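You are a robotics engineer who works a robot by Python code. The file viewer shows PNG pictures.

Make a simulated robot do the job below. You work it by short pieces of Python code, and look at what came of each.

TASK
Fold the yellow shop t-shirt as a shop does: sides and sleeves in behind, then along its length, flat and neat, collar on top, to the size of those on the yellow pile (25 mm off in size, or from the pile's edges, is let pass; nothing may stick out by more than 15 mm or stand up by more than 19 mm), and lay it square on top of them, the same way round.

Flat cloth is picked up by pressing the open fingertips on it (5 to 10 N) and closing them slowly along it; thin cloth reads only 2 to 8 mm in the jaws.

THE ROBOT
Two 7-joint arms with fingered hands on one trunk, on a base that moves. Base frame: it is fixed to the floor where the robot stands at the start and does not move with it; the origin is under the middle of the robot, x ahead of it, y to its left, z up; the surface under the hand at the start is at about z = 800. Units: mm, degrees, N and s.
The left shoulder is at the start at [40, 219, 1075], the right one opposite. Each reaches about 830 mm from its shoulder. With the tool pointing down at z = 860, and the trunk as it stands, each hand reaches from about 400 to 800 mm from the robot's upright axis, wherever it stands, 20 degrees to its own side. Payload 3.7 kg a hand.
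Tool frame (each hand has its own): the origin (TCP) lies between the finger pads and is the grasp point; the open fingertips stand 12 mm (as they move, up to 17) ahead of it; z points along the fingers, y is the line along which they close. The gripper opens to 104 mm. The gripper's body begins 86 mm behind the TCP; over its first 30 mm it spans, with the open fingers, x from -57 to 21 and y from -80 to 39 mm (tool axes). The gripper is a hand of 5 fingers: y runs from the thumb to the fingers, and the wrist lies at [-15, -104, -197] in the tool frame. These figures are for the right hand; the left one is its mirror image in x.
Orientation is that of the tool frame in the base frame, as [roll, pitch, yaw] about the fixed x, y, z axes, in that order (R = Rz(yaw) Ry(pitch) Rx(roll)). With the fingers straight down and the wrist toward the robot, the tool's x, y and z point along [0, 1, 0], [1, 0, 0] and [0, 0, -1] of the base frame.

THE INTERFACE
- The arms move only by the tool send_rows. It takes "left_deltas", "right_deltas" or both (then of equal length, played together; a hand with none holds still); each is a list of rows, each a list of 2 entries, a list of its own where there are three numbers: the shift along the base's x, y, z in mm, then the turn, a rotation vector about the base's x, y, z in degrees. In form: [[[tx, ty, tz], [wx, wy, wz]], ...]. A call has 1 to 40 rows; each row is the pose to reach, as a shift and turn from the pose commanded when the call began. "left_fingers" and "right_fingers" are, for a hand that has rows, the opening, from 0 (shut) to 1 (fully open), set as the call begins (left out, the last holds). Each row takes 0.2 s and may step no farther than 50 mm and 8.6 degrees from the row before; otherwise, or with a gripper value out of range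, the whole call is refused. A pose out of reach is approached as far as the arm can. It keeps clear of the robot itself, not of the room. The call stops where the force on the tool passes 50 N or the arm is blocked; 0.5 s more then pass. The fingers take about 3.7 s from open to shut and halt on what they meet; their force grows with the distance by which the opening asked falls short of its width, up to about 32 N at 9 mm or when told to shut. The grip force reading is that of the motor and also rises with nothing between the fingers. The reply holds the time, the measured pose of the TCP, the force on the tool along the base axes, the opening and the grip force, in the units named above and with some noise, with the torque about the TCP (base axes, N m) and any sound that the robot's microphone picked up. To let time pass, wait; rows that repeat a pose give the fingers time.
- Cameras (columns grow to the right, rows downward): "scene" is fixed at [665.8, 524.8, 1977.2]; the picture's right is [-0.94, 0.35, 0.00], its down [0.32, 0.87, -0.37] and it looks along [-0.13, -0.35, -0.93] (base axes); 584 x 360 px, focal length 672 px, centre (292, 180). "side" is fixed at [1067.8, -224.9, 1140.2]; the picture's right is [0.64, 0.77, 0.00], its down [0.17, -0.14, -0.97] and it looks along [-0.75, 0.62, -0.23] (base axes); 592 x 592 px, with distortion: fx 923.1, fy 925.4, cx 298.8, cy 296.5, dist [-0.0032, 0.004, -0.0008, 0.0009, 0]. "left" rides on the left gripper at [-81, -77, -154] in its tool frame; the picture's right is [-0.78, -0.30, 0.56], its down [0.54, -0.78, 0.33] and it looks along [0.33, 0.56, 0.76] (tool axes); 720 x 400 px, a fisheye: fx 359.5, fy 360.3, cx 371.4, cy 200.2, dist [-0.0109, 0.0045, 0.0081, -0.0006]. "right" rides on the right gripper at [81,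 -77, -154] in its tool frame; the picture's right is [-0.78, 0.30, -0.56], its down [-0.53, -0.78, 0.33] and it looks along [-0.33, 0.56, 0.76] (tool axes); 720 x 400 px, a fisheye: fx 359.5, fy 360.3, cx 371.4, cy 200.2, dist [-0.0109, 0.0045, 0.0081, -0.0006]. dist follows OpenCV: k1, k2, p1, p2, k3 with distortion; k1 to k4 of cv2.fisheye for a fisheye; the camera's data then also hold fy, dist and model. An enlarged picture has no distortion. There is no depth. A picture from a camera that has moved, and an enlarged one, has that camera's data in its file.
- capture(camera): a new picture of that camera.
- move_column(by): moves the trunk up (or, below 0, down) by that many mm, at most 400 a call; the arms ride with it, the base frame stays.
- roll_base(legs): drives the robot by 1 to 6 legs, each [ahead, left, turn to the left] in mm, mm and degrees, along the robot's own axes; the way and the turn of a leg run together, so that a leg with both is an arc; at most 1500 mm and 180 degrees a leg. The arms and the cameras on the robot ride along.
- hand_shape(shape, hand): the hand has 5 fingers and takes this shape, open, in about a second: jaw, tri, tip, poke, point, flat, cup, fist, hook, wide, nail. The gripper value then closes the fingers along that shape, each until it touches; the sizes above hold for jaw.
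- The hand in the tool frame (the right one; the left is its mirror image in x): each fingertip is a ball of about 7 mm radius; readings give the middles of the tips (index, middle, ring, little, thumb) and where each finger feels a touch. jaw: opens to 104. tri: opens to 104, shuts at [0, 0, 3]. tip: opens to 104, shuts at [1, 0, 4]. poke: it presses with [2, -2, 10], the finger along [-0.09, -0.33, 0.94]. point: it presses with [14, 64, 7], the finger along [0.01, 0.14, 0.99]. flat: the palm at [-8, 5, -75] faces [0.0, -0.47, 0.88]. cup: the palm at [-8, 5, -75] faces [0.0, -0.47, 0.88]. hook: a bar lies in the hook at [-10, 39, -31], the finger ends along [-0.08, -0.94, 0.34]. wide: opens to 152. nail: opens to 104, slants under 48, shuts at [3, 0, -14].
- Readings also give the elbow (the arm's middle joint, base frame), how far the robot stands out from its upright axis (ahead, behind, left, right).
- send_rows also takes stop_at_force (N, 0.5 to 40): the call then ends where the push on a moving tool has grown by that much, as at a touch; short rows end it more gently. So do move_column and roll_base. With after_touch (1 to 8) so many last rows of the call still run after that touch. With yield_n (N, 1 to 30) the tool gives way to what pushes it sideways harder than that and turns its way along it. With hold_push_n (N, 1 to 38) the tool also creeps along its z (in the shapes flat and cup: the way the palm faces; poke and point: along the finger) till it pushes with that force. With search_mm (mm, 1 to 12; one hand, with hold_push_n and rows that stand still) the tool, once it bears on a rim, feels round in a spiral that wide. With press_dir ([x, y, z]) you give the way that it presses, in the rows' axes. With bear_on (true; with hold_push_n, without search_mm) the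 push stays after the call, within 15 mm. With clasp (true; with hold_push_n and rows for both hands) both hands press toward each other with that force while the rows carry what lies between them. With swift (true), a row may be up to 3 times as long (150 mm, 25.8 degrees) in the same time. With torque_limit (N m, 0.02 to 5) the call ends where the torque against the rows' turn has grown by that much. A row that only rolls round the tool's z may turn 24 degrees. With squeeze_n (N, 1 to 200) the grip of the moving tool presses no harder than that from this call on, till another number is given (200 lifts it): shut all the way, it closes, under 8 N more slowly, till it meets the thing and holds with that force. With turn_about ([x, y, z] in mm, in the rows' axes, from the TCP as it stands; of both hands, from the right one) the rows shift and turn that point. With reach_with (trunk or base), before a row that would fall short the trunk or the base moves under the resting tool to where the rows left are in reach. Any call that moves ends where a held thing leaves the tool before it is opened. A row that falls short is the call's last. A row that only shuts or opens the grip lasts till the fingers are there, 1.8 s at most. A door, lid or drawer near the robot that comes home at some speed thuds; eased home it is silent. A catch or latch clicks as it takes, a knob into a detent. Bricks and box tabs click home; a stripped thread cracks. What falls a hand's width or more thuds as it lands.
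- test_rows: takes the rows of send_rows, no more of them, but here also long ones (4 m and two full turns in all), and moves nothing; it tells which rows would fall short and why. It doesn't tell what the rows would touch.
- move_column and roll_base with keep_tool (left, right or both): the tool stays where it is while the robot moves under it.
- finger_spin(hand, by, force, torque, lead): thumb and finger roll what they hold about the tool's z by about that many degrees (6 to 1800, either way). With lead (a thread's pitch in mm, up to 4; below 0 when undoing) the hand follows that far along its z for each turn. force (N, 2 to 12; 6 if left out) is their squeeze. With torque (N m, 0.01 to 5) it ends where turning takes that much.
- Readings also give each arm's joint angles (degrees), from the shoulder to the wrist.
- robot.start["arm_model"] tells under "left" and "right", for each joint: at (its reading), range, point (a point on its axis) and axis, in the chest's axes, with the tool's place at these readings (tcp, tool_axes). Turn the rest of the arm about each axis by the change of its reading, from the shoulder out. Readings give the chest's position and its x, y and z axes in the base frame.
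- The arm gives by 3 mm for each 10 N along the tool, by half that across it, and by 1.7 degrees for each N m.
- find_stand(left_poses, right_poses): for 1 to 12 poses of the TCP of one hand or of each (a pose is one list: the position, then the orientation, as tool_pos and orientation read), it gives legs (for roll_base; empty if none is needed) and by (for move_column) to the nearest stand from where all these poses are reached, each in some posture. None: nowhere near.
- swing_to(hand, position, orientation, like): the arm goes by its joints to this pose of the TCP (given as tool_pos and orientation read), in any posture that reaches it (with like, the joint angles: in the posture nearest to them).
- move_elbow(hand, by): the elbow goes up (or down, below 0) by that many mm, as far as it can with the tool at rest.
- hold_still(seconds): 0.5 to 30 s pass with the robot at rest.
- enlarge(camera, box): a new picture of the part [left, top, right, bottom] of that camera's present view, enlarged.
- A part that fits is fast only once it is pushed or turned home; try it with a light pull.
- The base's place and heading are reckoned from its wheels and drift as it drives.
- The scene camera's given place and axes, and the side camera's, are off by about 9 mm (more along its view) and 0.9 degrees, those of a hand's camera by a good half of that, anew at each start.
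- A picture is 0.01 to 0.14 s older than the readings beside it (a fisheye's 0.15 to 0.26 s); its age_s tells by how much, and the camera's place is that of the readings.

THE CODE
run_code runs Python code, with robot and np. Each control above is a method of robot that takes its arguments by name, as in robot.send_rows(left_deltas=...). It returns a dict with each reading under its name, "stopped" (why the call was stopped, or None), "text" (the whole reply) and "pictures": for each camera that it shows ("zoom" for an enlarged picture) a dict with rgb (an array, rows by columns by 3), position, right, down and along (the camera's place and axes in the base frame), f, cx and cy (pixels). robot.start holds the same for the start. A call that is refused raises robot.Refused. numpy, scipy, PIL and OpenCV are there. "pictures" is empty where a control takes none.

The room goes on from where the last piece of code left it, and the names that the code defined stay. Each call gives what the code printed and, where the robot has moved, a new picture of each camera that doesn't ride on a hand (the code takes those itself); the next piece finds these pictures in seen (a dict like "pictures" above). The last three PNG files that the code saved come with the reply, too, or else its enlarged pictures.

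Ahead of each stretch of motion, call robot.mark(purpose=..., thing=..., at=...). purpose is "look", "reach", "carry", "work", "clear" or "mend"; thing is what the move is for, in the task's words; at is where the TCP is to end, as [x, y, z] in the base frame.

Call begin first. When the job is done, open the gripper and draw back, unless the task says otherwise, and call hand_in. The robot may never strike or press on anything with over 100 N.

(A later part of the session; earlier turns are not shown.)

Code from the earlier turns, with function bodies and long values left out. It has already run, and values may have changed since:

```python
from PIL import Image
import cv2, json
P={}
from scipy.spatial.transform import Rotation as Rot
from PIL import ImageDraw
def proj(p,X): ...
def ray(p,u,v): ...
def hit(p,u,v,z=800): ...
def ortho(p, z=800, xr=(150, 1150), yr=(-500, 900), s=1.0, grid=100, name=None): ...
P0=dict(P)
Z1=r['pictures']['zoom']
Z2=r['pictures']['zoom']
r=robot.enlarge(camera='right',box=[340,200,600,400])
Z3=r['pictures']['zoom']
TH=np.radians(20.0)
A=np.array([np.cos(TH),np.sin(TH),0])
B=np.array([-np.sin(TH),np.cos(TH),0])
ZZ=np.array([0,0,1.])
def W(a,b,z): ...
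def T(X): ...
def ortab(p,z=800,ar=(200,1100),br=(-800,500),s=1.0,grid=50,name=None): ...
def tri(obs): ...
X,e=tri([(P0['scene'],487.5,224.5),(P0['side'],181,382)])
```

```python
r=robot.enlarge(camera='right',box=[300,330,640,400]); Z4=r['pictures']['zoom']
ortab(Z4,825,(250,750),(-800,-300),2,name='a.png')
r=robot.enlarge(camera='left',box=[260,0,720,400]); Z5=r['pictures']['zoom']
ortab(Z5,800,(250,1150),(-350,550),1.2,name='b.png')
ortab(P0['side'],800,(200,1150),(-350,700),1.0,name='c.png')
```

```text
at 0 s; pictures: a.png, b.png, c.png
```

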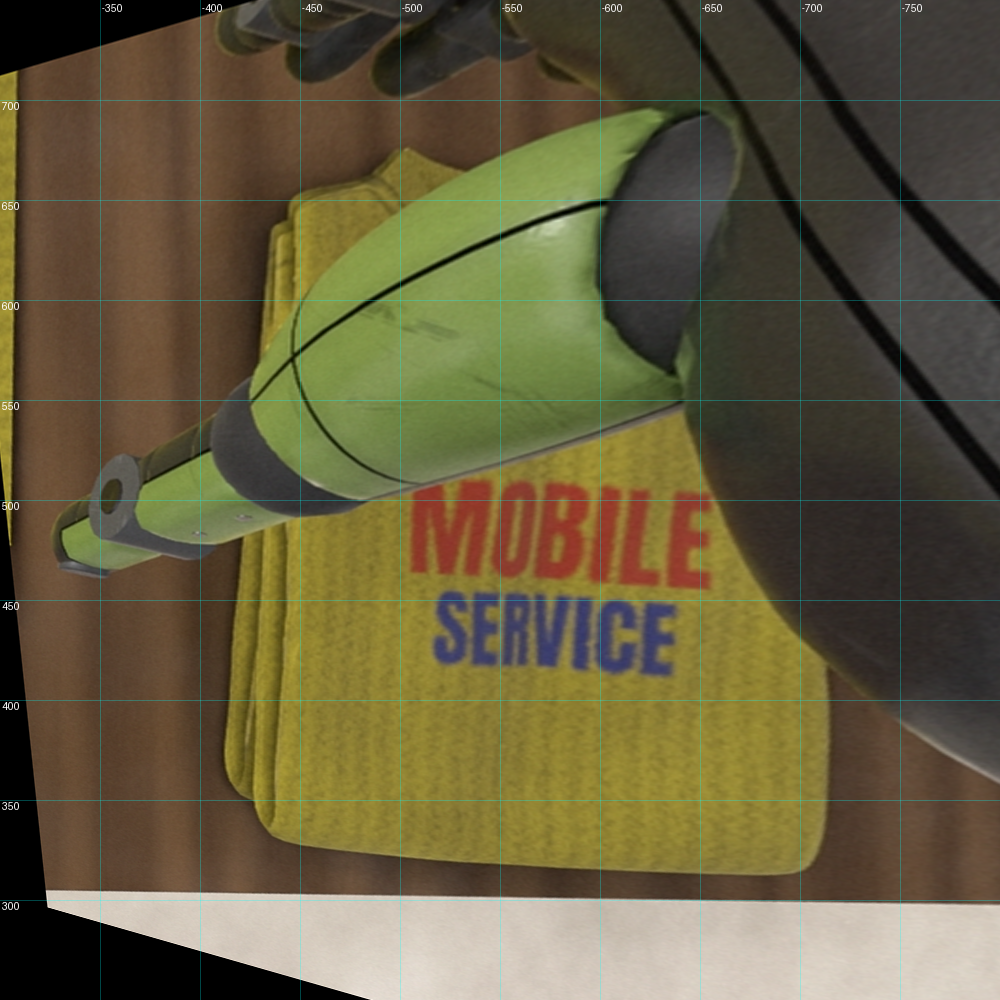

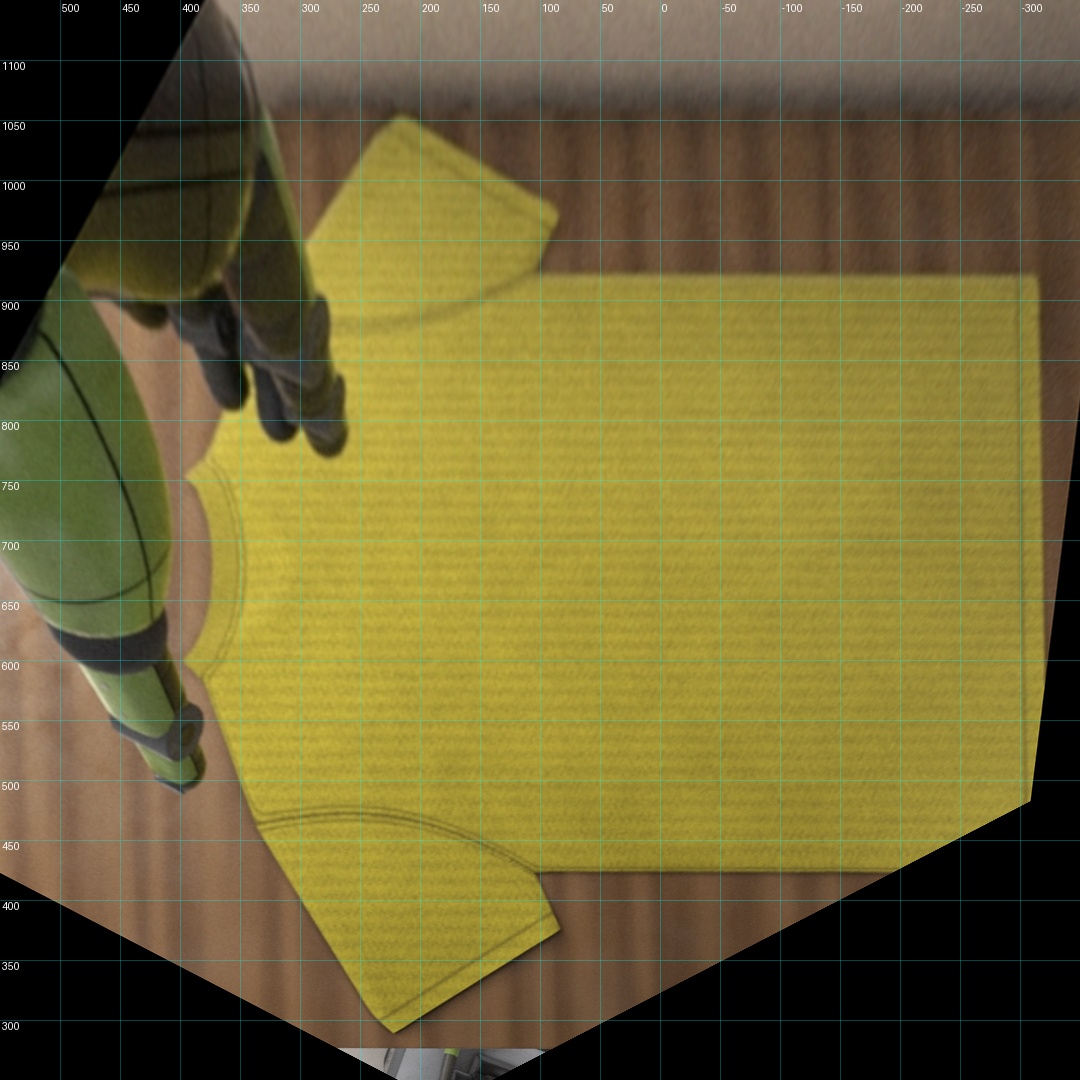

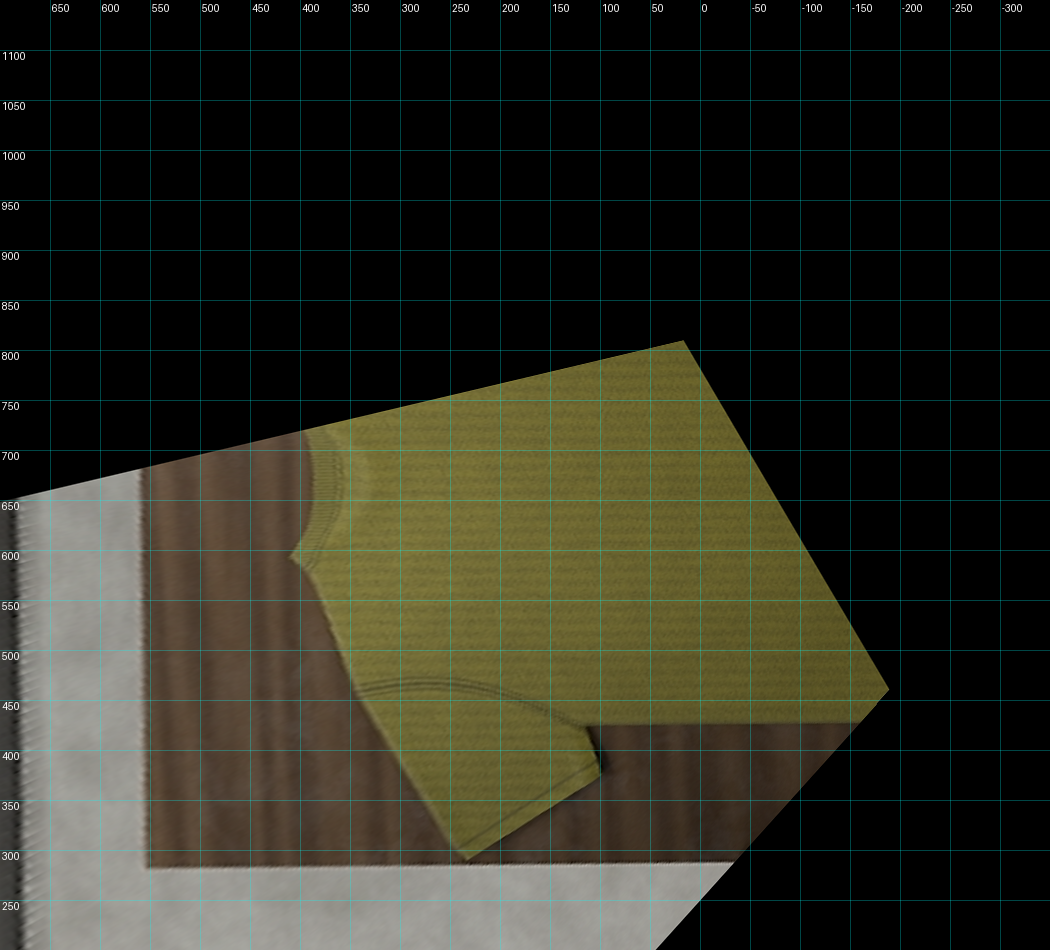

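```python
R0=np.array([[0,1,0],[1,0,0],[0,0,-1.]]).T
def rv(axis,deg): return Rot.from_rotvec(np.asarray(axis,float)*np.radians(deg)).as_matrix()
def ori(yaw=0,tilt=0,pb=0,pa=0,th=None):
    # yaw from the table's a axis; tilt: fingers forward in own yaw; pb: turn about b (positive = fingers toward robot); pa: turn about a
    th=np.degrees(TH) if th is None else th
    return rv(ZZ,th)@rv([1,0,0],pa)@rv([0,1,0],pb)@rv(ZZ,yaw)@rv([0,1,0],-tilt)@R0
def eul(R): return Rot.from_matrix(R).as_euler('xyz',degrees=True)
S=robot.start
def cur(h): return np.array(S[h+'_tool_pos'],float), Rot.from_euler('xyz',S[h+'_orientation'],degrees=True).as_matrix()
def delta(h,p,R):
    p0,Rc=cur(h); return [list(map(float,np.asarray(p)-p0)), list(map(float,Rot.from_matrix(R@Rc.T).as_rotvec(degrees=True)))]
def emu(ar,br,col,L,Rr):
    # poses as (a,b,z,yaw,tilt,pb): test as if the robot stood at ar,br facing the table
    kw={}
    for h,Ps in (('left',L),('right',Rr)):
        if Ps: kw[h+'_deltas']=[delta(h,[q[0]-ar,q[1]-br,q[2]-col],ori(q[3],q[4],q[5],th=0)) for q in Ps]
    return robot.test_rows(**kw)['text']
D=220
for ar,br,col in [(-100,-60,0),(-100,-60,100),(-60,-60,100)]:
    L=[(335,212,900,-20,0,0),(335,212,810,-20,0,0),(335-D,212,840,-20,0,-15),(539-D,212,990,-20,0,0),(735-D,212,830,-20,0,20),(735-D,212,830,-20,0,35)]
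    Rr=[(447,-300,900,35,0,0),(447,-300,810,35,0,0),(447-D,-300,830,35,0,-15),(539-D,-300,880,35,0,0),(630-D,-300,830,35,0,20),(630-D,-300,830,35,0,45)]
    print(ar,br,col,emu(ar,br,col,L,Rr)); print()
```

```text
-100 -60 0 left hand would fall short: row 3, 4 (row 3: joint 4 at its end (1 is at the shoulder); short by 134.0 mm and 9.0 degrees; no clear posture reaches the last pose from here; it does with the base 100.0 mm ahead and 0.0 to the left; it does with the tool turned by [5.0, -14.0, -4.0] degrees about the base axes; with reach_with the robot looks for a place from which the rows are in reach)
right hand would fall short: row 1, 2, 3, 4, 5, 6 (row 1: joint 7 at its end (1 is at the shoulder); short by 11.0 mm and 2.0 degrees; another posture of the arm reaches the last pose; with reach_with the robot looks for a place from which the rows are in reach)
left fingertips at the last pose, as now bent (base frame): [[655.0, 246.0, 799.0], [660.0, 261.0, 794.0], [668.0, 277.0, 794.0], [681.0, 292.0, 808.0], [567.0, 291.0, 862.0]]
right fingertips at the last pose, as now bent (base frame): [[538.0, -203.0, 798.0], [545.0, -216.0, 790.0], [554.0, -230.0, 786.0], [573.0, -244.0, 794.0], [473.0, -275.0, 864.0]]

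-100 -60 100 left hand would fall short: row 3, 4, 6 (row 3: joint 4 at its end (1 is at the shoulder); short by 72.0 mm and 5.0 degrees; no clear posture reaches the last pose from here; it does with the base 100.0 mm ahead and 0.0 to the left; it does with the tool turned by [10.0, -27.0, -7.0] degrees about the base axes; with reach_with the robot looks for a place from which the rows are in reach)
right hand would fall short: row 2, 5, 6 (row 2: joint 7 at its end (1 is at the shoulder); short by 68.0 mm and 1.0 degrees; another posture of the arm reaches the last pose; with reach_with the robot looks for a place from which the rows are in reach)
left fingertips at the last pose, as now bent (base frame): [[655.0, 246.0, 699.0], [660.0, 261.0, 694.0], [668.0, 277.0, 694.0], [681.0, 292.0, 708.0], [567.0, 291.0, 762.0]]
right fingertips at the last pose, as now bent (base frame): [[538.0, -203.0, 698.0], [545.0, -216.0, 690.0], [554.0, -230.0, 686.0], [573.0, -244.0, 694.0], [473.0, -275.0, 764.0]]

-60 -60 100 left hand would fall short: row 3, 4 (row 3: joint 4 at its end (1 is at the shoulder); short by 106.0 mm and 7.0 degrees; another posture of the arm reaches the last pose; with reach_with the robot looks for a place from which the rows are in reach)
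right hand would fall short: row 5, 6 (row 5: joint 7 at its end (1 is at the shoulder); short by 24.0 mm and 4.0 degrees; another posture of the arm reaches the last pose; with reach_with the robot looks for a place from which the rows are in reach)
left fingertips at the last pose, as now bent (base frame): [[615.0, 246.0, 699.0], [620.0, 261.0, 694.0], [628.0, 277.0, 694.0], [641.0, 292.0, 708.0], [527.0, 291.0, 762.0]]
right fingertips at the last pose, as now bent (base frame): [[498.0, -203.0, 698.0], [505.0, -216.0, 690.0], [514.0, -230.0, 686.0], [533.0, -244.0, 694.0], [433.0, -275.0, 764.0]]
at 0 s; pictures: scene, side
```

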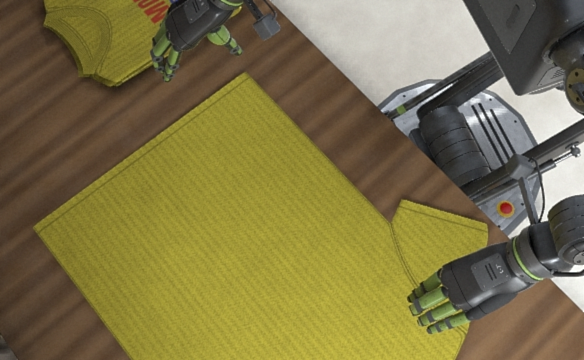

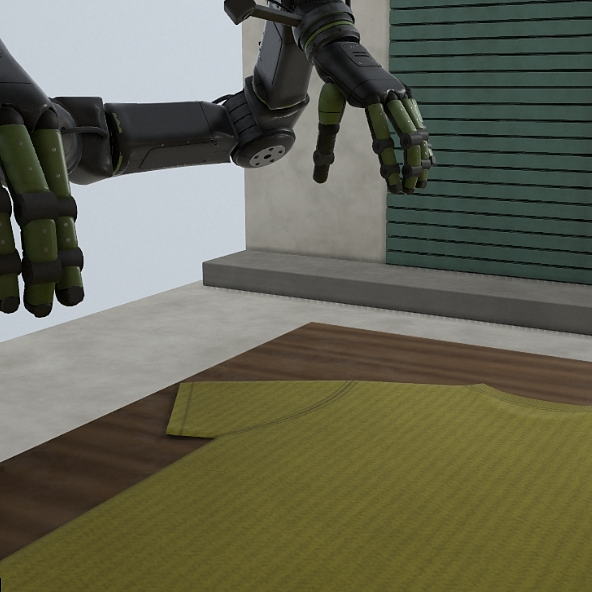

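```python
from scipy.optimize import least_squares
AM=robot.start['arm_model']
def fk(h,q,full=False):
    m=AM[h]; Rm=np.eye(3); t=np.zeros(3); pts=[]; axs=[]
    for i in range(7):
        ax=np.array(m['axis'][i]); ax=ax/np.linalg.norm(ax); p=np.array(m['point'][i])
        pts.append(Rm@p+t); axs.append(Rm@ax)
        Ri=rv(ax,q[i]-m['at'][i]); t=Rm@(p-Ri@p)+t; Rm=Rm@Ri
    P_=Rm@np.array(m['tcp'])+t; R_=Rm@np.array(m['tool_axes']).T
    return (P_,R_,np.array(pts),np.array(axs)) if full else (P_,R_)
def ik(h,p,R,q0,iters=150,mid=0.0):
    lo,hi=np.array(AM[h]['range']).T; q=np.array(q0,float)
    for it in range(iters):
        P_,R_,pts,axs=fk(h,q,True)
        e=np.r_[(p-P_)/300,Rot.from_matrix(R@R_.T).as_rotvec()]
        J=np.vstack([np.cross(axs,P_-pts).T/300,axs.T])
        w=np.ones(7)
        for k in range(3):
            Jw=J*w; Jp=Jw.T@np.linalg.inv(Jw@Jw.T+1e-3*np.eye(6)); dq=Jp@e
            g=-((q-(lo+hi)/2)/((hi-lo)/2))**5*mid
            dq=(dq+(np.eye(7)-Jp@Jw)@(g*w))*w
            blk=((q>=hi-2.01)&(dq>0))|((q<=lo+2.01)&(dq<0))
            if not blk.any(): break
            w[blk]=0
        dq=np.degrees(dq); dq*=min(1,8/max(1e-9,np.abs(dq).max())); q=np.clip(q+dq,lo+2,hi-2)
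        if np.abs(dq).max()<0.02: break
    P_,R_,pts,axs=fk(h,q,True)
    return q,np.linalg.norm(p-P_),np.degrees(np.linalg.norm(Rot.from_matrix(R@R_.T).as_rotvec())),pts[3]
np.set_printoptions(precision=1,suppress=True,linewidth=160)
CH=np.array([1.6,2.1,1074.4])
for h,sg in (('left',1),('right',-1)):
    q0=np.array(AM[h]['at'])
    qf=q0.copy(); qf[4]=(q0[4]+360)%360-180; qf[5]=-q0[5]; qf[6]=(q0[6]+360)%360-180
    print(h,'flip',qf,fk(h,qf)[0],fk(h,q0)[0])
    for nm,qs in (('same',q0),('flip',qf)):
        for (x,y,z,yaw,pb) in [(500,250,810,0,0),(500,250,810,-35,0),(500,250,810,-70,0),(500,250,810,35,0),(500,250,830,-20,40),(700,250,810,0,0),(650,250,810,0,-50),(300,250,810,-20,0)]:
            q,e,er,el=ik(h,np.array([x,sg*y,z])-CH,ori(sg*yaw,0,pb,th=0),qs,mid=0.1)
            print(h,nm,(x,y,z,yaw,pb),q,round(e,1),round(er,1),el+CH)
```

```text
left flip [  13.5   89.5   22.6  114.5  -90.7   89.6 -155.2] [380.7 416.8 -23.8] [380.7 416.8 -23.9]
left same (500, 250, 810, 0, 0) [-56.3 135.2  30.4 114.3  49.7 -38.   91.1] 0.0 0.0 [ 242.5  435.5 1190.6]
left same (500, 250, 810, -35, 0) [-55.5 131.1  27.2 105.3  98.6 -15.1  10. ] 0.0 0.0 [ 227.5  452.  1183.5]
left same (500, 250, 810, -70, 0) [-64.  131.8  35.6  89.  154.3 -37.4 -74.2] 0.1 0.0 [ 244.9  447.8 1157.9]
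left same (500, 250, 810, 35, 0) [-62.1 143.3  39.  112.6  59.5 -64.1 119.7] 0.0 0.0 [ 278.6  398.4 1184.8]
left same (500, 250, 830, -20, 40) [-64.  145.   36.3  76.6 137.8 -60.1   0.2] 14.7 2.0 [ 286.6  391.3 1178.4]
left same (700, 250, 810, 0, 0) [-64.  145.   34.9  80.5  84.2 -23.8  55.8] 71.5 4.9 [ 286.5  391.6 1178.1]
left same (650, 250, 810, 0, -50) [-64.  145.   17.5 104.3 -21.3 -59.  155.3] 61.6 6.3 [ 284.9  396.1 1174.3]
left same (300, 250, 810, -20, 0) [-17.7  70.    6.5 142.   55.7 -64.8  27.8] 28.3 3.5 [ 26.8 518.3 968.4]
left flip (500, 250, 810, 0, 0) [ -56.2  135.2   30.3  114.3 -130.3   38.   -88.9] 0.0 0.0 [ 242.4  435.5 1190.7]
left flip (500, 250, 810, -35, 0) [ -57.2  129.2   30.3  105.3  -84.3   17.4 -168.8] 0.1 0.0 [ 224.1  458.6 1174.5]
left flip (500, 250, 810, -70, 0) [ -55.   145.    11.2   90.5 -162.   -34.8 -107.9] 5.6 2.0 [ 265.7  397.8 1210.4]
left flip (500, 250, 810, 35, 0) [ -60.6  144.9   36.6  112.5 -119.7   62.3  -59.1] 0.0 0.0 [ 279.8  391.7 1192.8]
left flip (500, 250, 830, -20, 40) [ -64.   144.    40.2   80.8  -50.3   60.  -170. ] 20.6 4.6 [ 284.   395.  1178.1]
left flip (700, 250, 810, 0, 0) [ -64.   145.    34.9   80.5  -95.8   23.8 -124.2] 71.5 4.9 [ 286.5  391.6 1178.1]
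left flip (650, 250, 810, 0, -50) [ -64.   145.    36.3   99.7 -162.    49.3  -60.4] 70.0 21.7 [ 286.6  391.3 1178.4]
left flip (300, 250, 810, -20, 0) [ -26.2   84.8    8.   142.  -126.3   51.8 -141.4] 28.3 3.5 [  46.3  535.5 1043.7]
right flip [ 96.2  14.2 -66.2  73.   56.6 -94.8  51.3] [602.5 -50.1 -26.4] [602.5 -50.  -26.5]
right same (500, 250, 810, 0, 0) [  79.2   61.2  -90.1  114.4 -131.4   63.7 -116.8] 0.0 0.0 [ 207.4 -487.4 1042.5]
right same (500, 250, 810, -35, 0) [  93.2   63.9 -106.8  105.3  -98.6   39.7 -170. ] 0.1 0.0 [ 196.9 -495.5 1077.3]
right same (500, 250, 810, -70, 0) [ 116.9   50.4 -145.   112.8 -108.8   15.4 -170. ] 58.3 16.7 [ 235.6 -456.2 1155.4]
right same (500, 250, 810, 35, 0) [  91.5   49.6 -105.1  112.6 -131.2   84.5  -75.5] 0.0 0.0 [ 260.5 -448.1 1075.1]
right same (500, 250, 830, -20, 40) [  83.7   42.3  -85.5   70.   -81.8   87.4 -168.6] 0.0 0.0 [ 286.8 -417.7 1048.8]
right same (700, 250, 810, 0, 0) [  86.9   30.4  -98.9   54.1 -105.3   47.1 -147.4] 0.0 0.0 [ 323.1 -362.4 1056.3]
right same (650, 250, 810, 0, -50) [  18.6   23.1   -9.1   90.1 -162.    19.1 -170. ] 15.9 6.7 [ 152.3 -340.2  803.1]
right same (300, 250, 810, -20, 0) [   1.    92.1  -22.1  142.  -128.1   45.9 -135.6] 28.3 3.5 [  58.3 -536.4 1078.7]
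right flip (500, 250, 810, 0, 0) [ 63.2  59.8 -70.3 114.4  46.2 -70.   56.9] 0.0 0.0 [ 200.  -483.7 1001.2]
right flip (500, 250, 810, -35, 0) [ 58.4  62.4 -62.4 105.3  73.2 -56.    5. ] 0.0 0.0 [ 183.7 -491.7  996.9]
right flip (500, 250, 810, -70, 0) [ 58.   55.3 -56.   89.   98.  -69.4 -46. ] 0.0 0.0 [ 210.5 -470.4  980.9]
right flip (500, 250, 810, 35, 0) [ 79.   50.6 -89.4 112.6  43.9 -90.8  98.5] 0.0 0.0 [ 252.8 -451.5 1033.2]
right flip (500, 250, 830, -20, 40) [ 83.1  42.2 -84.5  70.   97.6 -87.8  11.5] 0.0 0.0 [ 286.7 -417.5 1046.7]
right flip (700, 250, 810, 0, 0) [ 72.6  28.7 -65.6  54.1  53.5 -59.3  25.2] 0.0 0.0 [ 316.5 -355.1  996.5]
right flip (650, 250, 810, 0, -50) [ 33.7  42.9 -49.3  92.6 -35.6 -35.8  89.5] 0.0 0.0 [ 185.9 -423.4  879.8]
right flip (300, 250, 810, -20, 0) [ -0.3  92.3 -21.  142.   51.8 -45.7  44.6] 28.3 3.5 [  58.6 -536.3 1079.4]
at 0 s; pictures: none, as the robot has not moved
```

```python
def upd(r):
    global S
    if 'left_tool_pos' in r: S=r
    return r
def show(r=None):
    r=S if r is None else r
    print('t',r['clock'],'stopped',r['stopped'],'base',r['robot x, y, heading'],'ab',T([*r['robot x, y, heading'][:2],0])[:2],'chest z',r['chest position'][2])
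    for h in ('left','right'):
        print(' ',h,'abz',T(r[h+'_tool_pos']),'ori',r[h+'_orientation'],'F',r[h+'_ft_force'],'open',r[h+'_opening'],'gf',r[h+'_gripper_force'],'q',np.array(r[h+'_joint angles']),'elb',T(r[h+'_elbow']))
def base_leg(a,b,head):
    x,y,hd=S['robot x, y, heading']; d=W(a,b,0)-np.array([x,y,0]); dt=head-hd
    v=rv(ZZ,-(hd+dt/2))@d/np.sinc(np.radians(dt/2)/np.pi)
    return [float(v[0]),float(v[1]),float(dt)]
robot.mark(purpose='reach',thing='yellow t-shirt, near sleeve and hem corner',at=list(map(float,W(324,215,812))))
leg=base_leg(-205,-100,20); print(leg)
r=upd(robot.roll_base(legs=[leg])); print(r['text'][:300]); show()
```

```text
[-184.97771900490324, -134.33669069398357, 20.0]
clock: 1.9
left_tool_pos: [61.2, 364.2, 1045.2]
left_orientation: [-179.4, 0.6, 110.4]
left_ft_force: [0.0, 0.4, -0.3]
left_torque: [-0.06, -0.02, -0.05]
left_opening: 103.7
left_gripper_force: 0.1
left_shape: jaw
left_fingertips: [[-5.7, 57.7, 3.1], [10.7, 58.6, 4.1], [27.7, 60.5, 0.4], [42.5, 56.3
t 1.9 stopped None base [-156.4, -166.8, 19.9] ab [-204.  -103.2] chest z 1074.3
  left abz [ 182.1  321.3 1045.2] ori [-179.4, 0.6, 110.4] F [0.0, 0.4, -0.3] open 103.7 gf 0.1 q [ 13.4  89.5  22.5 114.2  89.4 -89.5  24.6] elb [-148.   435.1 1084. ]
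  right abz [ 403.8 -144.7 1043.8] ori [-179.8, 0.6, 109.6] F [0.5, 0.2, 0.1] open 103.7 gf 0.1 q [  96.2   13.9  -66.3   72.7 -123.4   94.8 -128.7] elb [ 145.4 -378.6 1117.1]
at 2 s; pictures: scene, side
```

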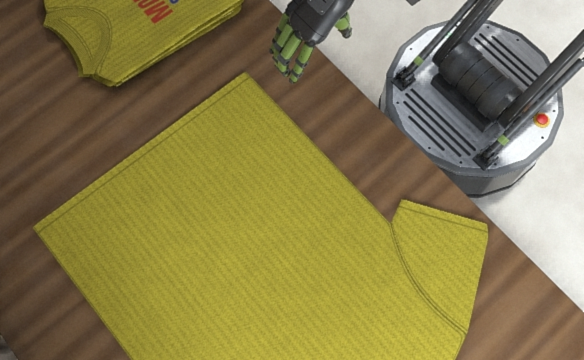

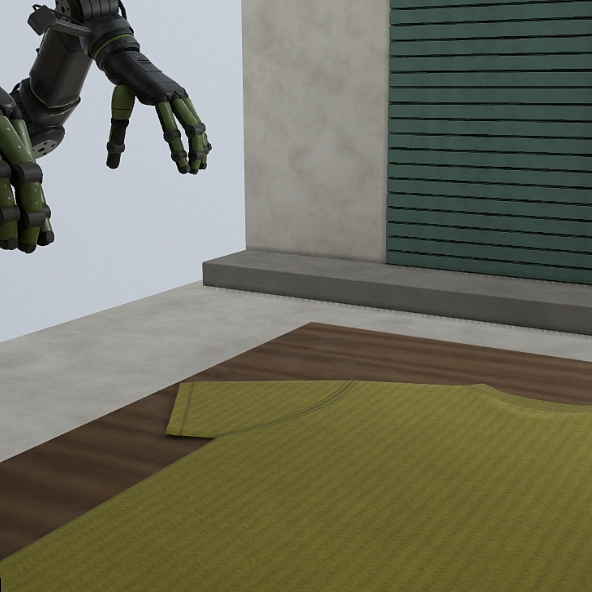

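```python
def cap(c): return robot.capture(camera=c)['pictures'][c]
def zoom(c,box): return robot.enlarge(camera=c,box=[int(v) for v in box])['pictures']['zoom']
def save(p,name,k=1):
    im=Image.fromarray(p['rgb']); 
    if k!=1: im=im.resize((int(im.width*k),int(im.height*k)),Image.LANCZOS)
    im.save(name)
L1=cap('left');R1=cap('right')
im=np.vstack([L1['rgb'],R1['rgb']]); Image.fromarray(im).resize((1080,1200),Image.LANCZOS).save('a.png')
ZP=zoom('scene',[35,0,255,110]); save(ZP,'b.png',2)
ortab(ZP,835,(280,730),(-780,-300),2,name='c.png')
```

```text
at 2 s; pictures: a.png, b.png, c.png
```

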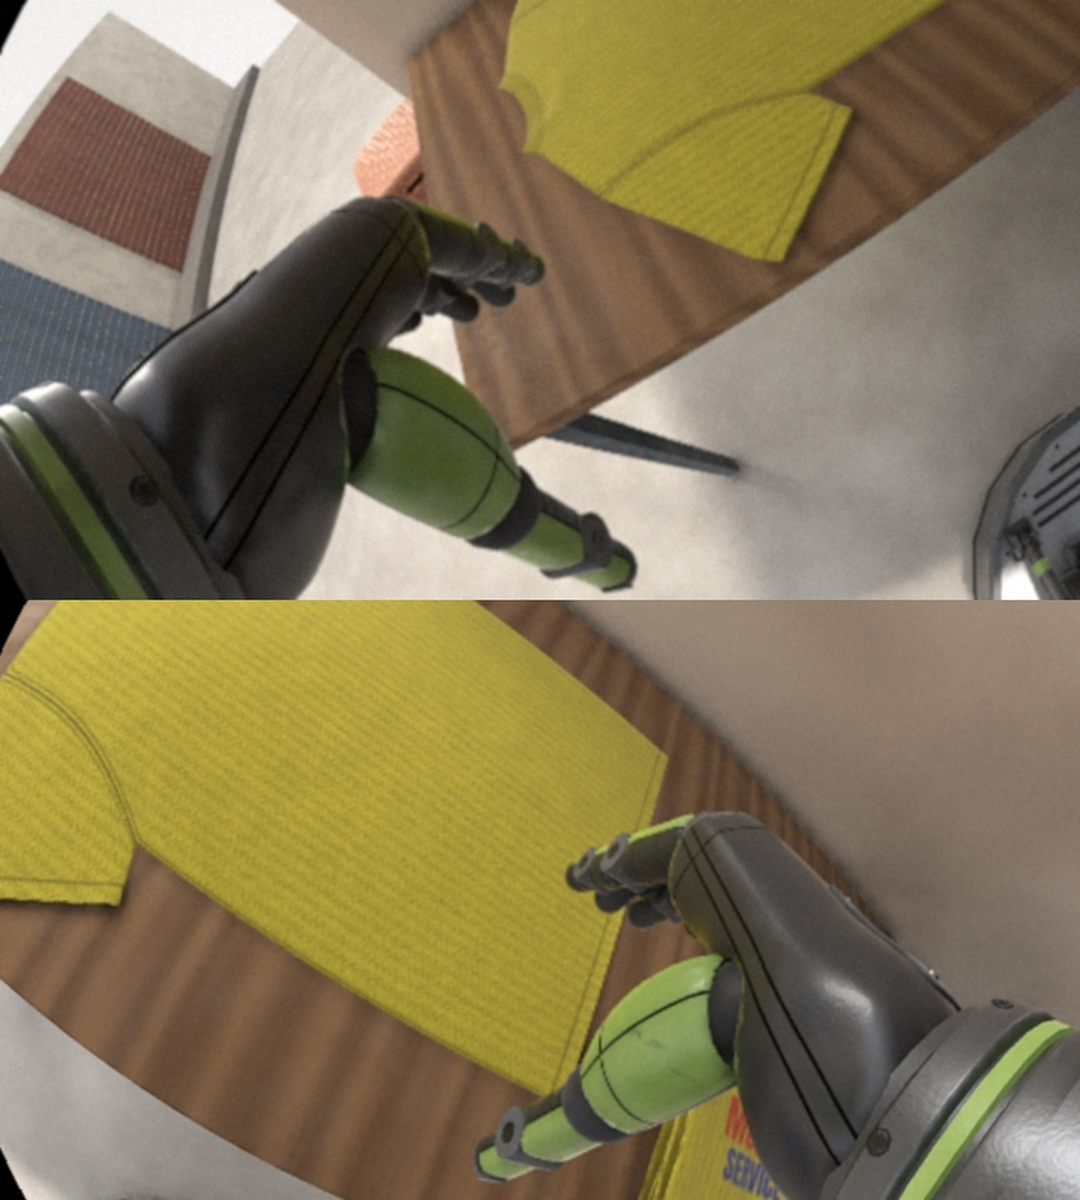

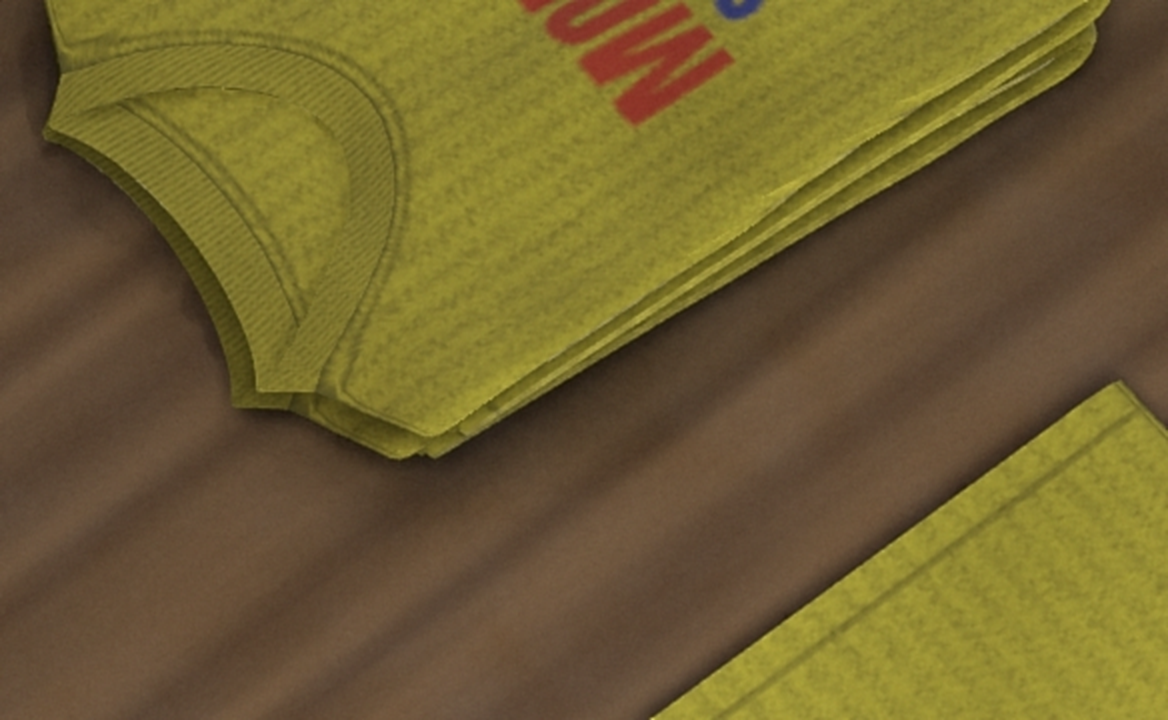

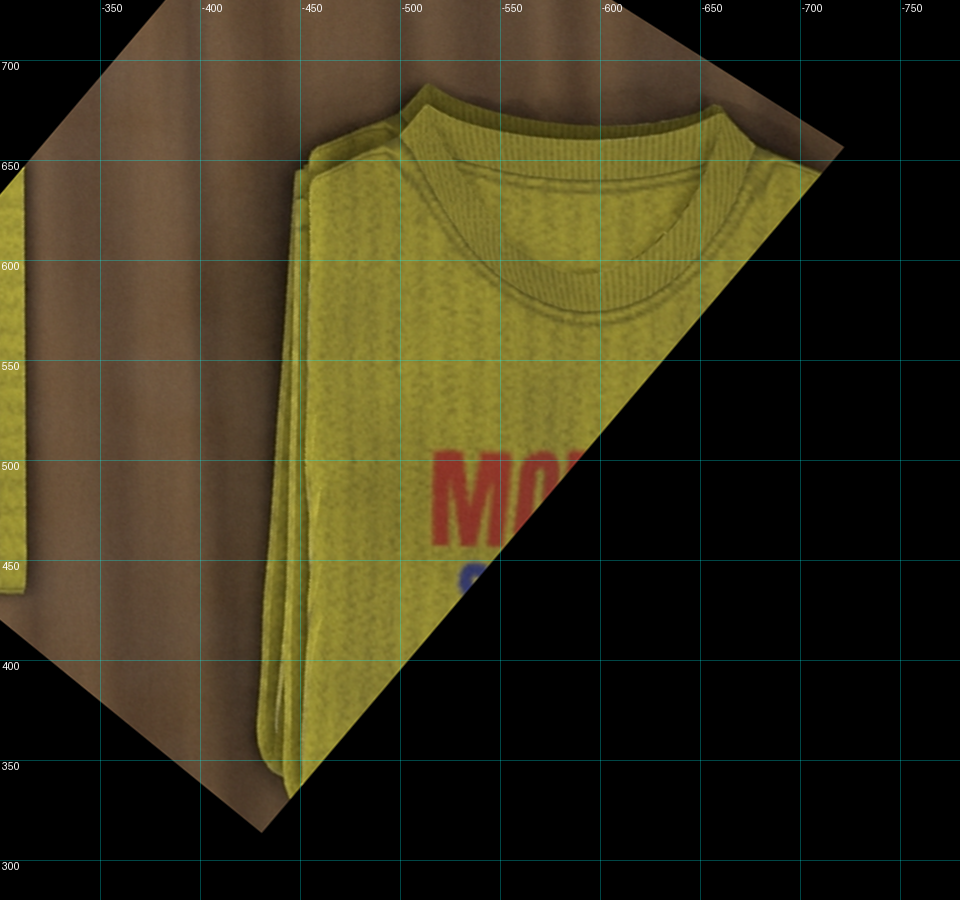

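```python
def swing(h,p,R,like):
    return upd(robot.swing_to(hand=h,position=[float(v) for v in p],orientation=[float(v) for v in eul(R)],like=[float(v) for v in like]))
def chest():
    return np.array(S['chest position']),np.array(S['chest axes']).T
def ikw(h,p,R,q0=None,mid=0.05):
    c,Rc=chest(); q0=S[h+'_joint angles'] if q0 is None else q0
    q,e,er,el=ik(h,Rc.T@(p-c),Rc.T@R,q0,mid=mid); return q,e,er,Rc@el+c
pl=W(322,216,930); Rl=ori(-12); pr=W(447,-300,930); Rr=ori(45)
ql=ikw('left',pl,Rl,[65,55,70,105,55,-65,45]); qr=ikw('right',pr,Rr,[70,40,-70,80,50,-80,80])
print(ql,qr)
robot.mark(purpose='reach',thing='yellow t-shirt, near hem corner',at=list(map(float,W(447,-300,812))))
r=swing('right',pr,Rr,qr[0]); show()
robot.mark(purpose='reach',thing='yellow t-shirt, near sleeve',at=list(map(float,W(322,216,812))))
r=swing('left',pl,Rl,ql[0]); show()
L1=cap('left');R1=cap('right')
ortab(L1,800,(230,530),(50,400),3,grid=25,name='a.png'); ortab(R1,800,(330,630),(-480,-130),3,grid=25,name='b.png')
```

```text
(array([ 57.7,  58. , -35.8, 103.2,  64.9, -83.5,  19.5]), np.float64(0.003340226173161766), np.float64(0.0006838101623524654), array([-133.7,  357.7,  992.4])) (array([ 83.4,  32.4, -63.5,  58.5,  86.8, -71.8, -22.9]), np.float64(0.0009155981759781673), np.float64(0.0003706769179378903), array([ 270. , -406.3, 1051.4]))
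t 8.1 stopped None base [-156.8, -167.3, 19.9] ab [-204.6 -103.6] chest z 1075.9
  left abz [ 179.   319.3 1047.3] ori [-179.6, 0.5, 110.4] F [0.1, 0.1, -0.1] open 103.7 gf 0.0 q [ 14.1  88.9  22.  114.4  88.9 -89.8  24.5] elb [-148.1  434.9 1083. ]
  right abz [ 447.  -300.3  930.1] ori [-179.7, 0.1, 155.1] F [-0.1, -0.1, 0.0] open 103.7 gf 0.2 q [ 83.5  31.9 -63.6  57.7  86.7 -72.  -23.3] elb [ 113.  -473.3 1054. ]
t 10.4 stopped None base [-156.8, -167.3, 19.9] ab [-204.6 -103.6] chest z 1074.2
  left abz [322.6 216.3 928.9] ori [179.9, 0.1, 98.2] F [0.1, 0.3, -0.3] open 103.7 gf 0.1 q [ 57.2  57.7 -35.2 102.8  64.6 -83.5  19.2] elb [ -5.5 379.7 992.2]
  right abz [ 446.9 -300.8  929.9] ori [-179.8, 0.1, 155.1] F [0.4, -0.1, 0.0] open 103.7 gf 0.1 q [ 84.6  32.6 -65.9  58.1  88.5 -71.1 -23.1] elb [ 112.2 -476.  1057. ]
at 10 s; pictures: scene, side, a.png, b.png
```

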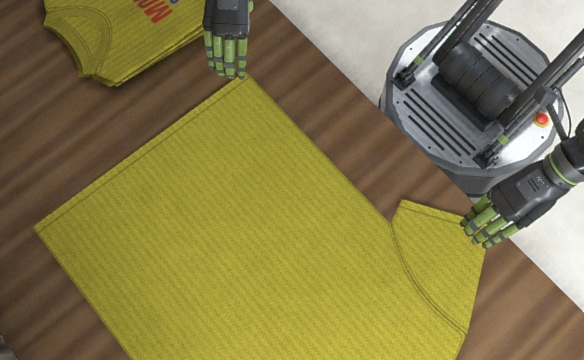

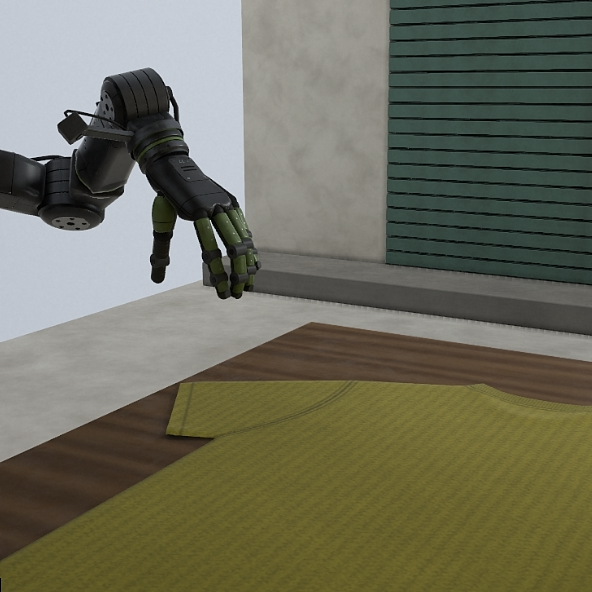

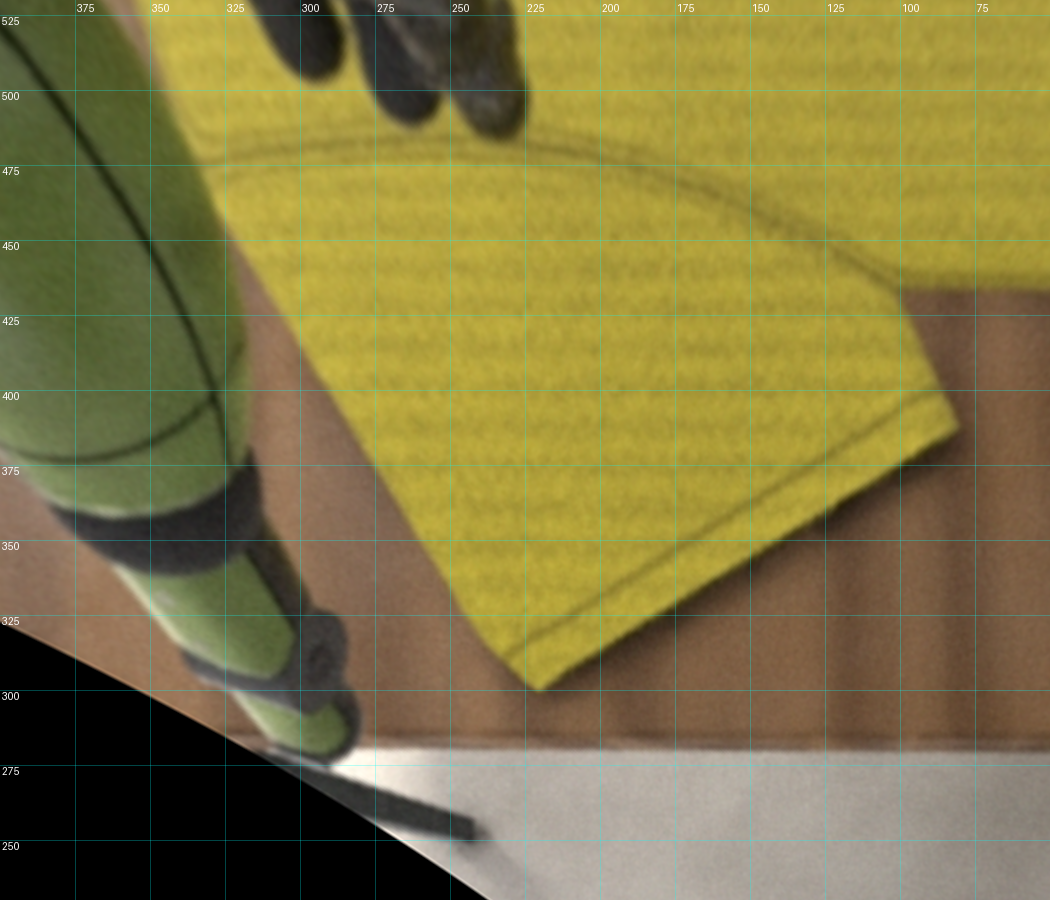

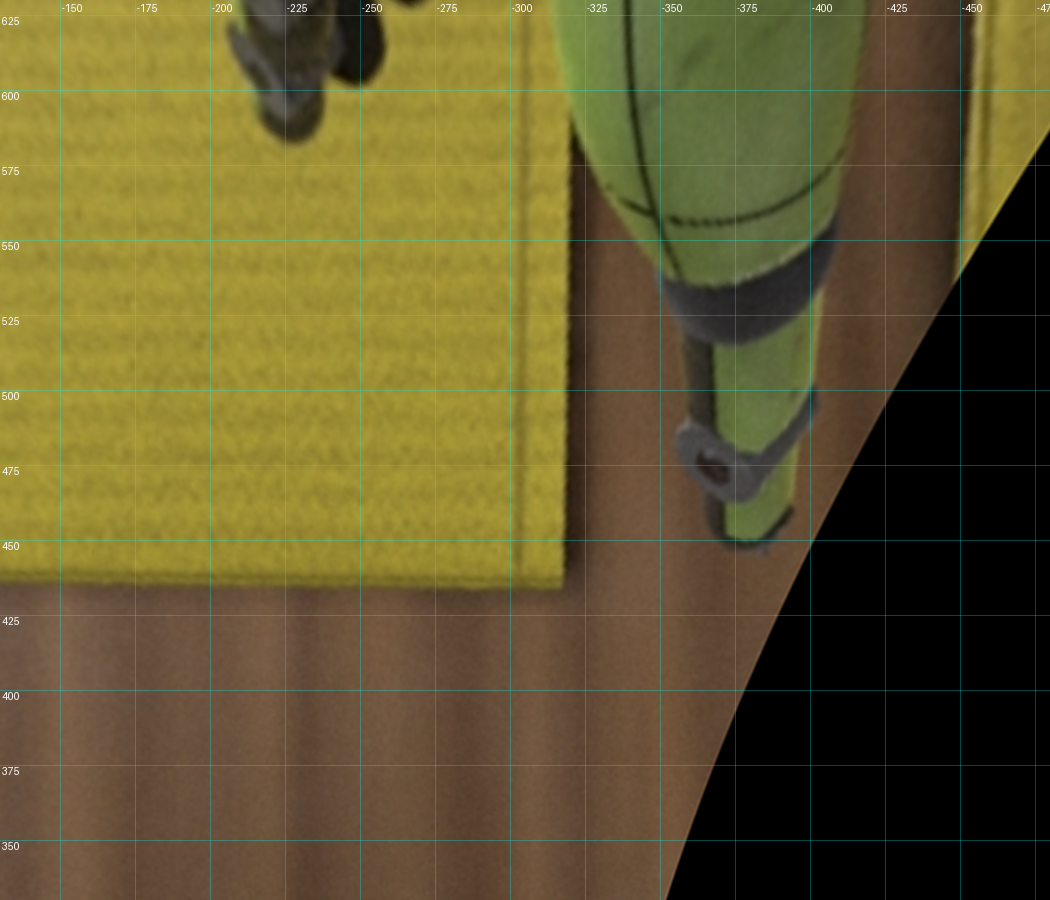

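```python
from scipy.spatial.transform import Slerp
from scipy.interpolate import PchipInterpolator
def path_rows(h,wps,n,ease=True,knots=None):
    p0,Rc=cur(h); Ps=np.array([p0]+[w[0] for w in wps]); Rs=Rot.from_matrix(np.array([Rc]+[w[1] for w in wps]))
    k=np.linspace(0,1,len(Ps)) if knots is None else np.array([0]+list(knots),float)
    t=np.arange(1,n+1)/n
    if ease: t=0.5*t+0.5*(1-np.cos(np.pi*t))/2
    t=np.clip(t,0,1)
    Pp=PchipInterpolator(k,Ps)(t) if len(Ps)>2 else p0+np.outer(t,Ps[1]-p0)
    Rr_=Slerp(k,Rs)(t).as_matrix()
    return [delta(h,Pp[i],Rr_[i]) for i in range(n)]
def maxstep(rows):
    pp=np.zeros(3);rr=Rot.identity();m=0;a=0
    for r_ in rows:
        m=max(m,np.linalg.norm(np.array(r_[0])-pp)); R_=Rot.from_rotvec(r_[1],degrees=True); a=max(a,np.degrees((R_*rr.inv()).magnitude())); pp=np.array(r_[0]); rr=R_
    return m,a
def build(L=None,R=None,v=35,w=7,nmin=2,knots=None,ease=True):
    for n in range(nmin,41):
        kw={}
        if L: kw['left_deltas']=path_rows('left',L,n,ease,knots)
        if R: kw['right_deltas']=path_rows('right',R,n,ease,knots)
        ms=[maxstep(x) for x in kw.values()]
        if all(m<=v and a<=w for m,a in ms): break
    return kw
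def go(L=None,R=None,lf=None,rf=None,v=35,w=7,nmin=2,knots=None,test=True,ease=True,**opt):
    kw=build(L,R,v,w,nmin,knots,ease)
    if test:
        t=robot.test_rows(**kw)['text']
        if 'would fall short' in t: print('NOT RUN:',t); return None
    if lf is not None: kw['left_fingers']=lf
    if rf is not None: kw['right_fingers']=rf
    r=upd(robot.send_rows(**kw,**opt)); show(); return r
r=go([(W(333,213,828),Rl)],[(W(458,-294,828),Rr)],lf=0.35,rf=0.35,nmin=11)
print(r['text'])
L1=cap('left');R1=cap('right')
im=np.vstack([L1['rgb'],R1['rgb']]); Image.fromarray(im).resize((1080,1200),Image.LANCZOS).save('a.png')
```

```text
t 13.7 stopped None base [-156.9, -167.3, 19.9] ab [-204.7 -103.5] chest z 1074.2
  left abz [332.9 212.7 829.5] ori [-179.9, 0.2, 97.7] F [0.0, 0.2, 0.1] open 35.9 gf 0.0 q [ 45.4  56.6 -37.7 100.5  58.  -70.3  18.2] elb [-23.  375.4 956. ]
  right abz [ 458.1 -293.4  828.4] ori [179.9, 0.1, 155.2] F [0.0, -0.2, 0.1] open 35.6 gf 0.1 q [ 74.6  29.8 -65.3  53.9  85.9 -61.8 -28.5] elb [ 111.7 -462.  1006.8]
clock: 13.7
left_tool_pos: [240.1, 313.7, 829.5]
left_orientation: [-179.9, 0.2, 97.7]
left_ft_force: [0.0, 0.2, 0.1]
left_torque: [-0.02, 0.0, -0.01]
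left_opening: 35.9
left_gripper_force: 0.0
left_shape: jaw
left_fingertips: [[-6.5, 26.2, 4.2], [11.8, 25.1, 4.2], [26.1, 25.5, 0.5], [42.0, 27.6, -12.1], [0.1, -26.5, 3.9]]
left_joint angles: [45.4, 56.6, -37.7, 100.5, 58.0, -70.3, 18.2]
left_elbow: [-150.0, 344.9, 956.0]
right_tool_pos: [530.8, -119.0, 828.4]
right_orientation: [179.9, 0.1, 155.2]
right_ft_force: [0.0, -0.2, 0.1]
right_torque: [0.02, 0.0, 0.0]
right_opening: 35.6
right_gripper_force: 0.1
right_shape: jaw
right_fingertips: [[5.5, 25.8, 4.0], [-11.2, 23.8, 4.0], [-27.1, 25.7, -0.4], [-42.2, 27.6, -12.4], [0.4, -25.8, 2.5]]
right_joint angles: [74.6, 29.8, -65.3, 53.9, 85.9, -61.8, -28.5]
right_elbow: [263.0, -395.9, 1006.8]
left joints allow a turn about the tool's z of: [120.0, -170.0]
right joints allow a turn about the tool's z of: [120.0, -20.0]
trunk travel left (down, up): [-312.0, 159.0]
robot x, y, heading: [-156.9, -167.3, 19.9]
stands out: [730.0, 390.0, 560.0, 430.0]
chest position: [-155.7, -164.3, 1074.2]
chest axes: [[0.9394, 0.3427, -0.0024], [-0.3427, 0.9394, -0.0007], [0.002, 0.0014, 1.0]]
at 14 s; pictures: scene, side, a.png
```

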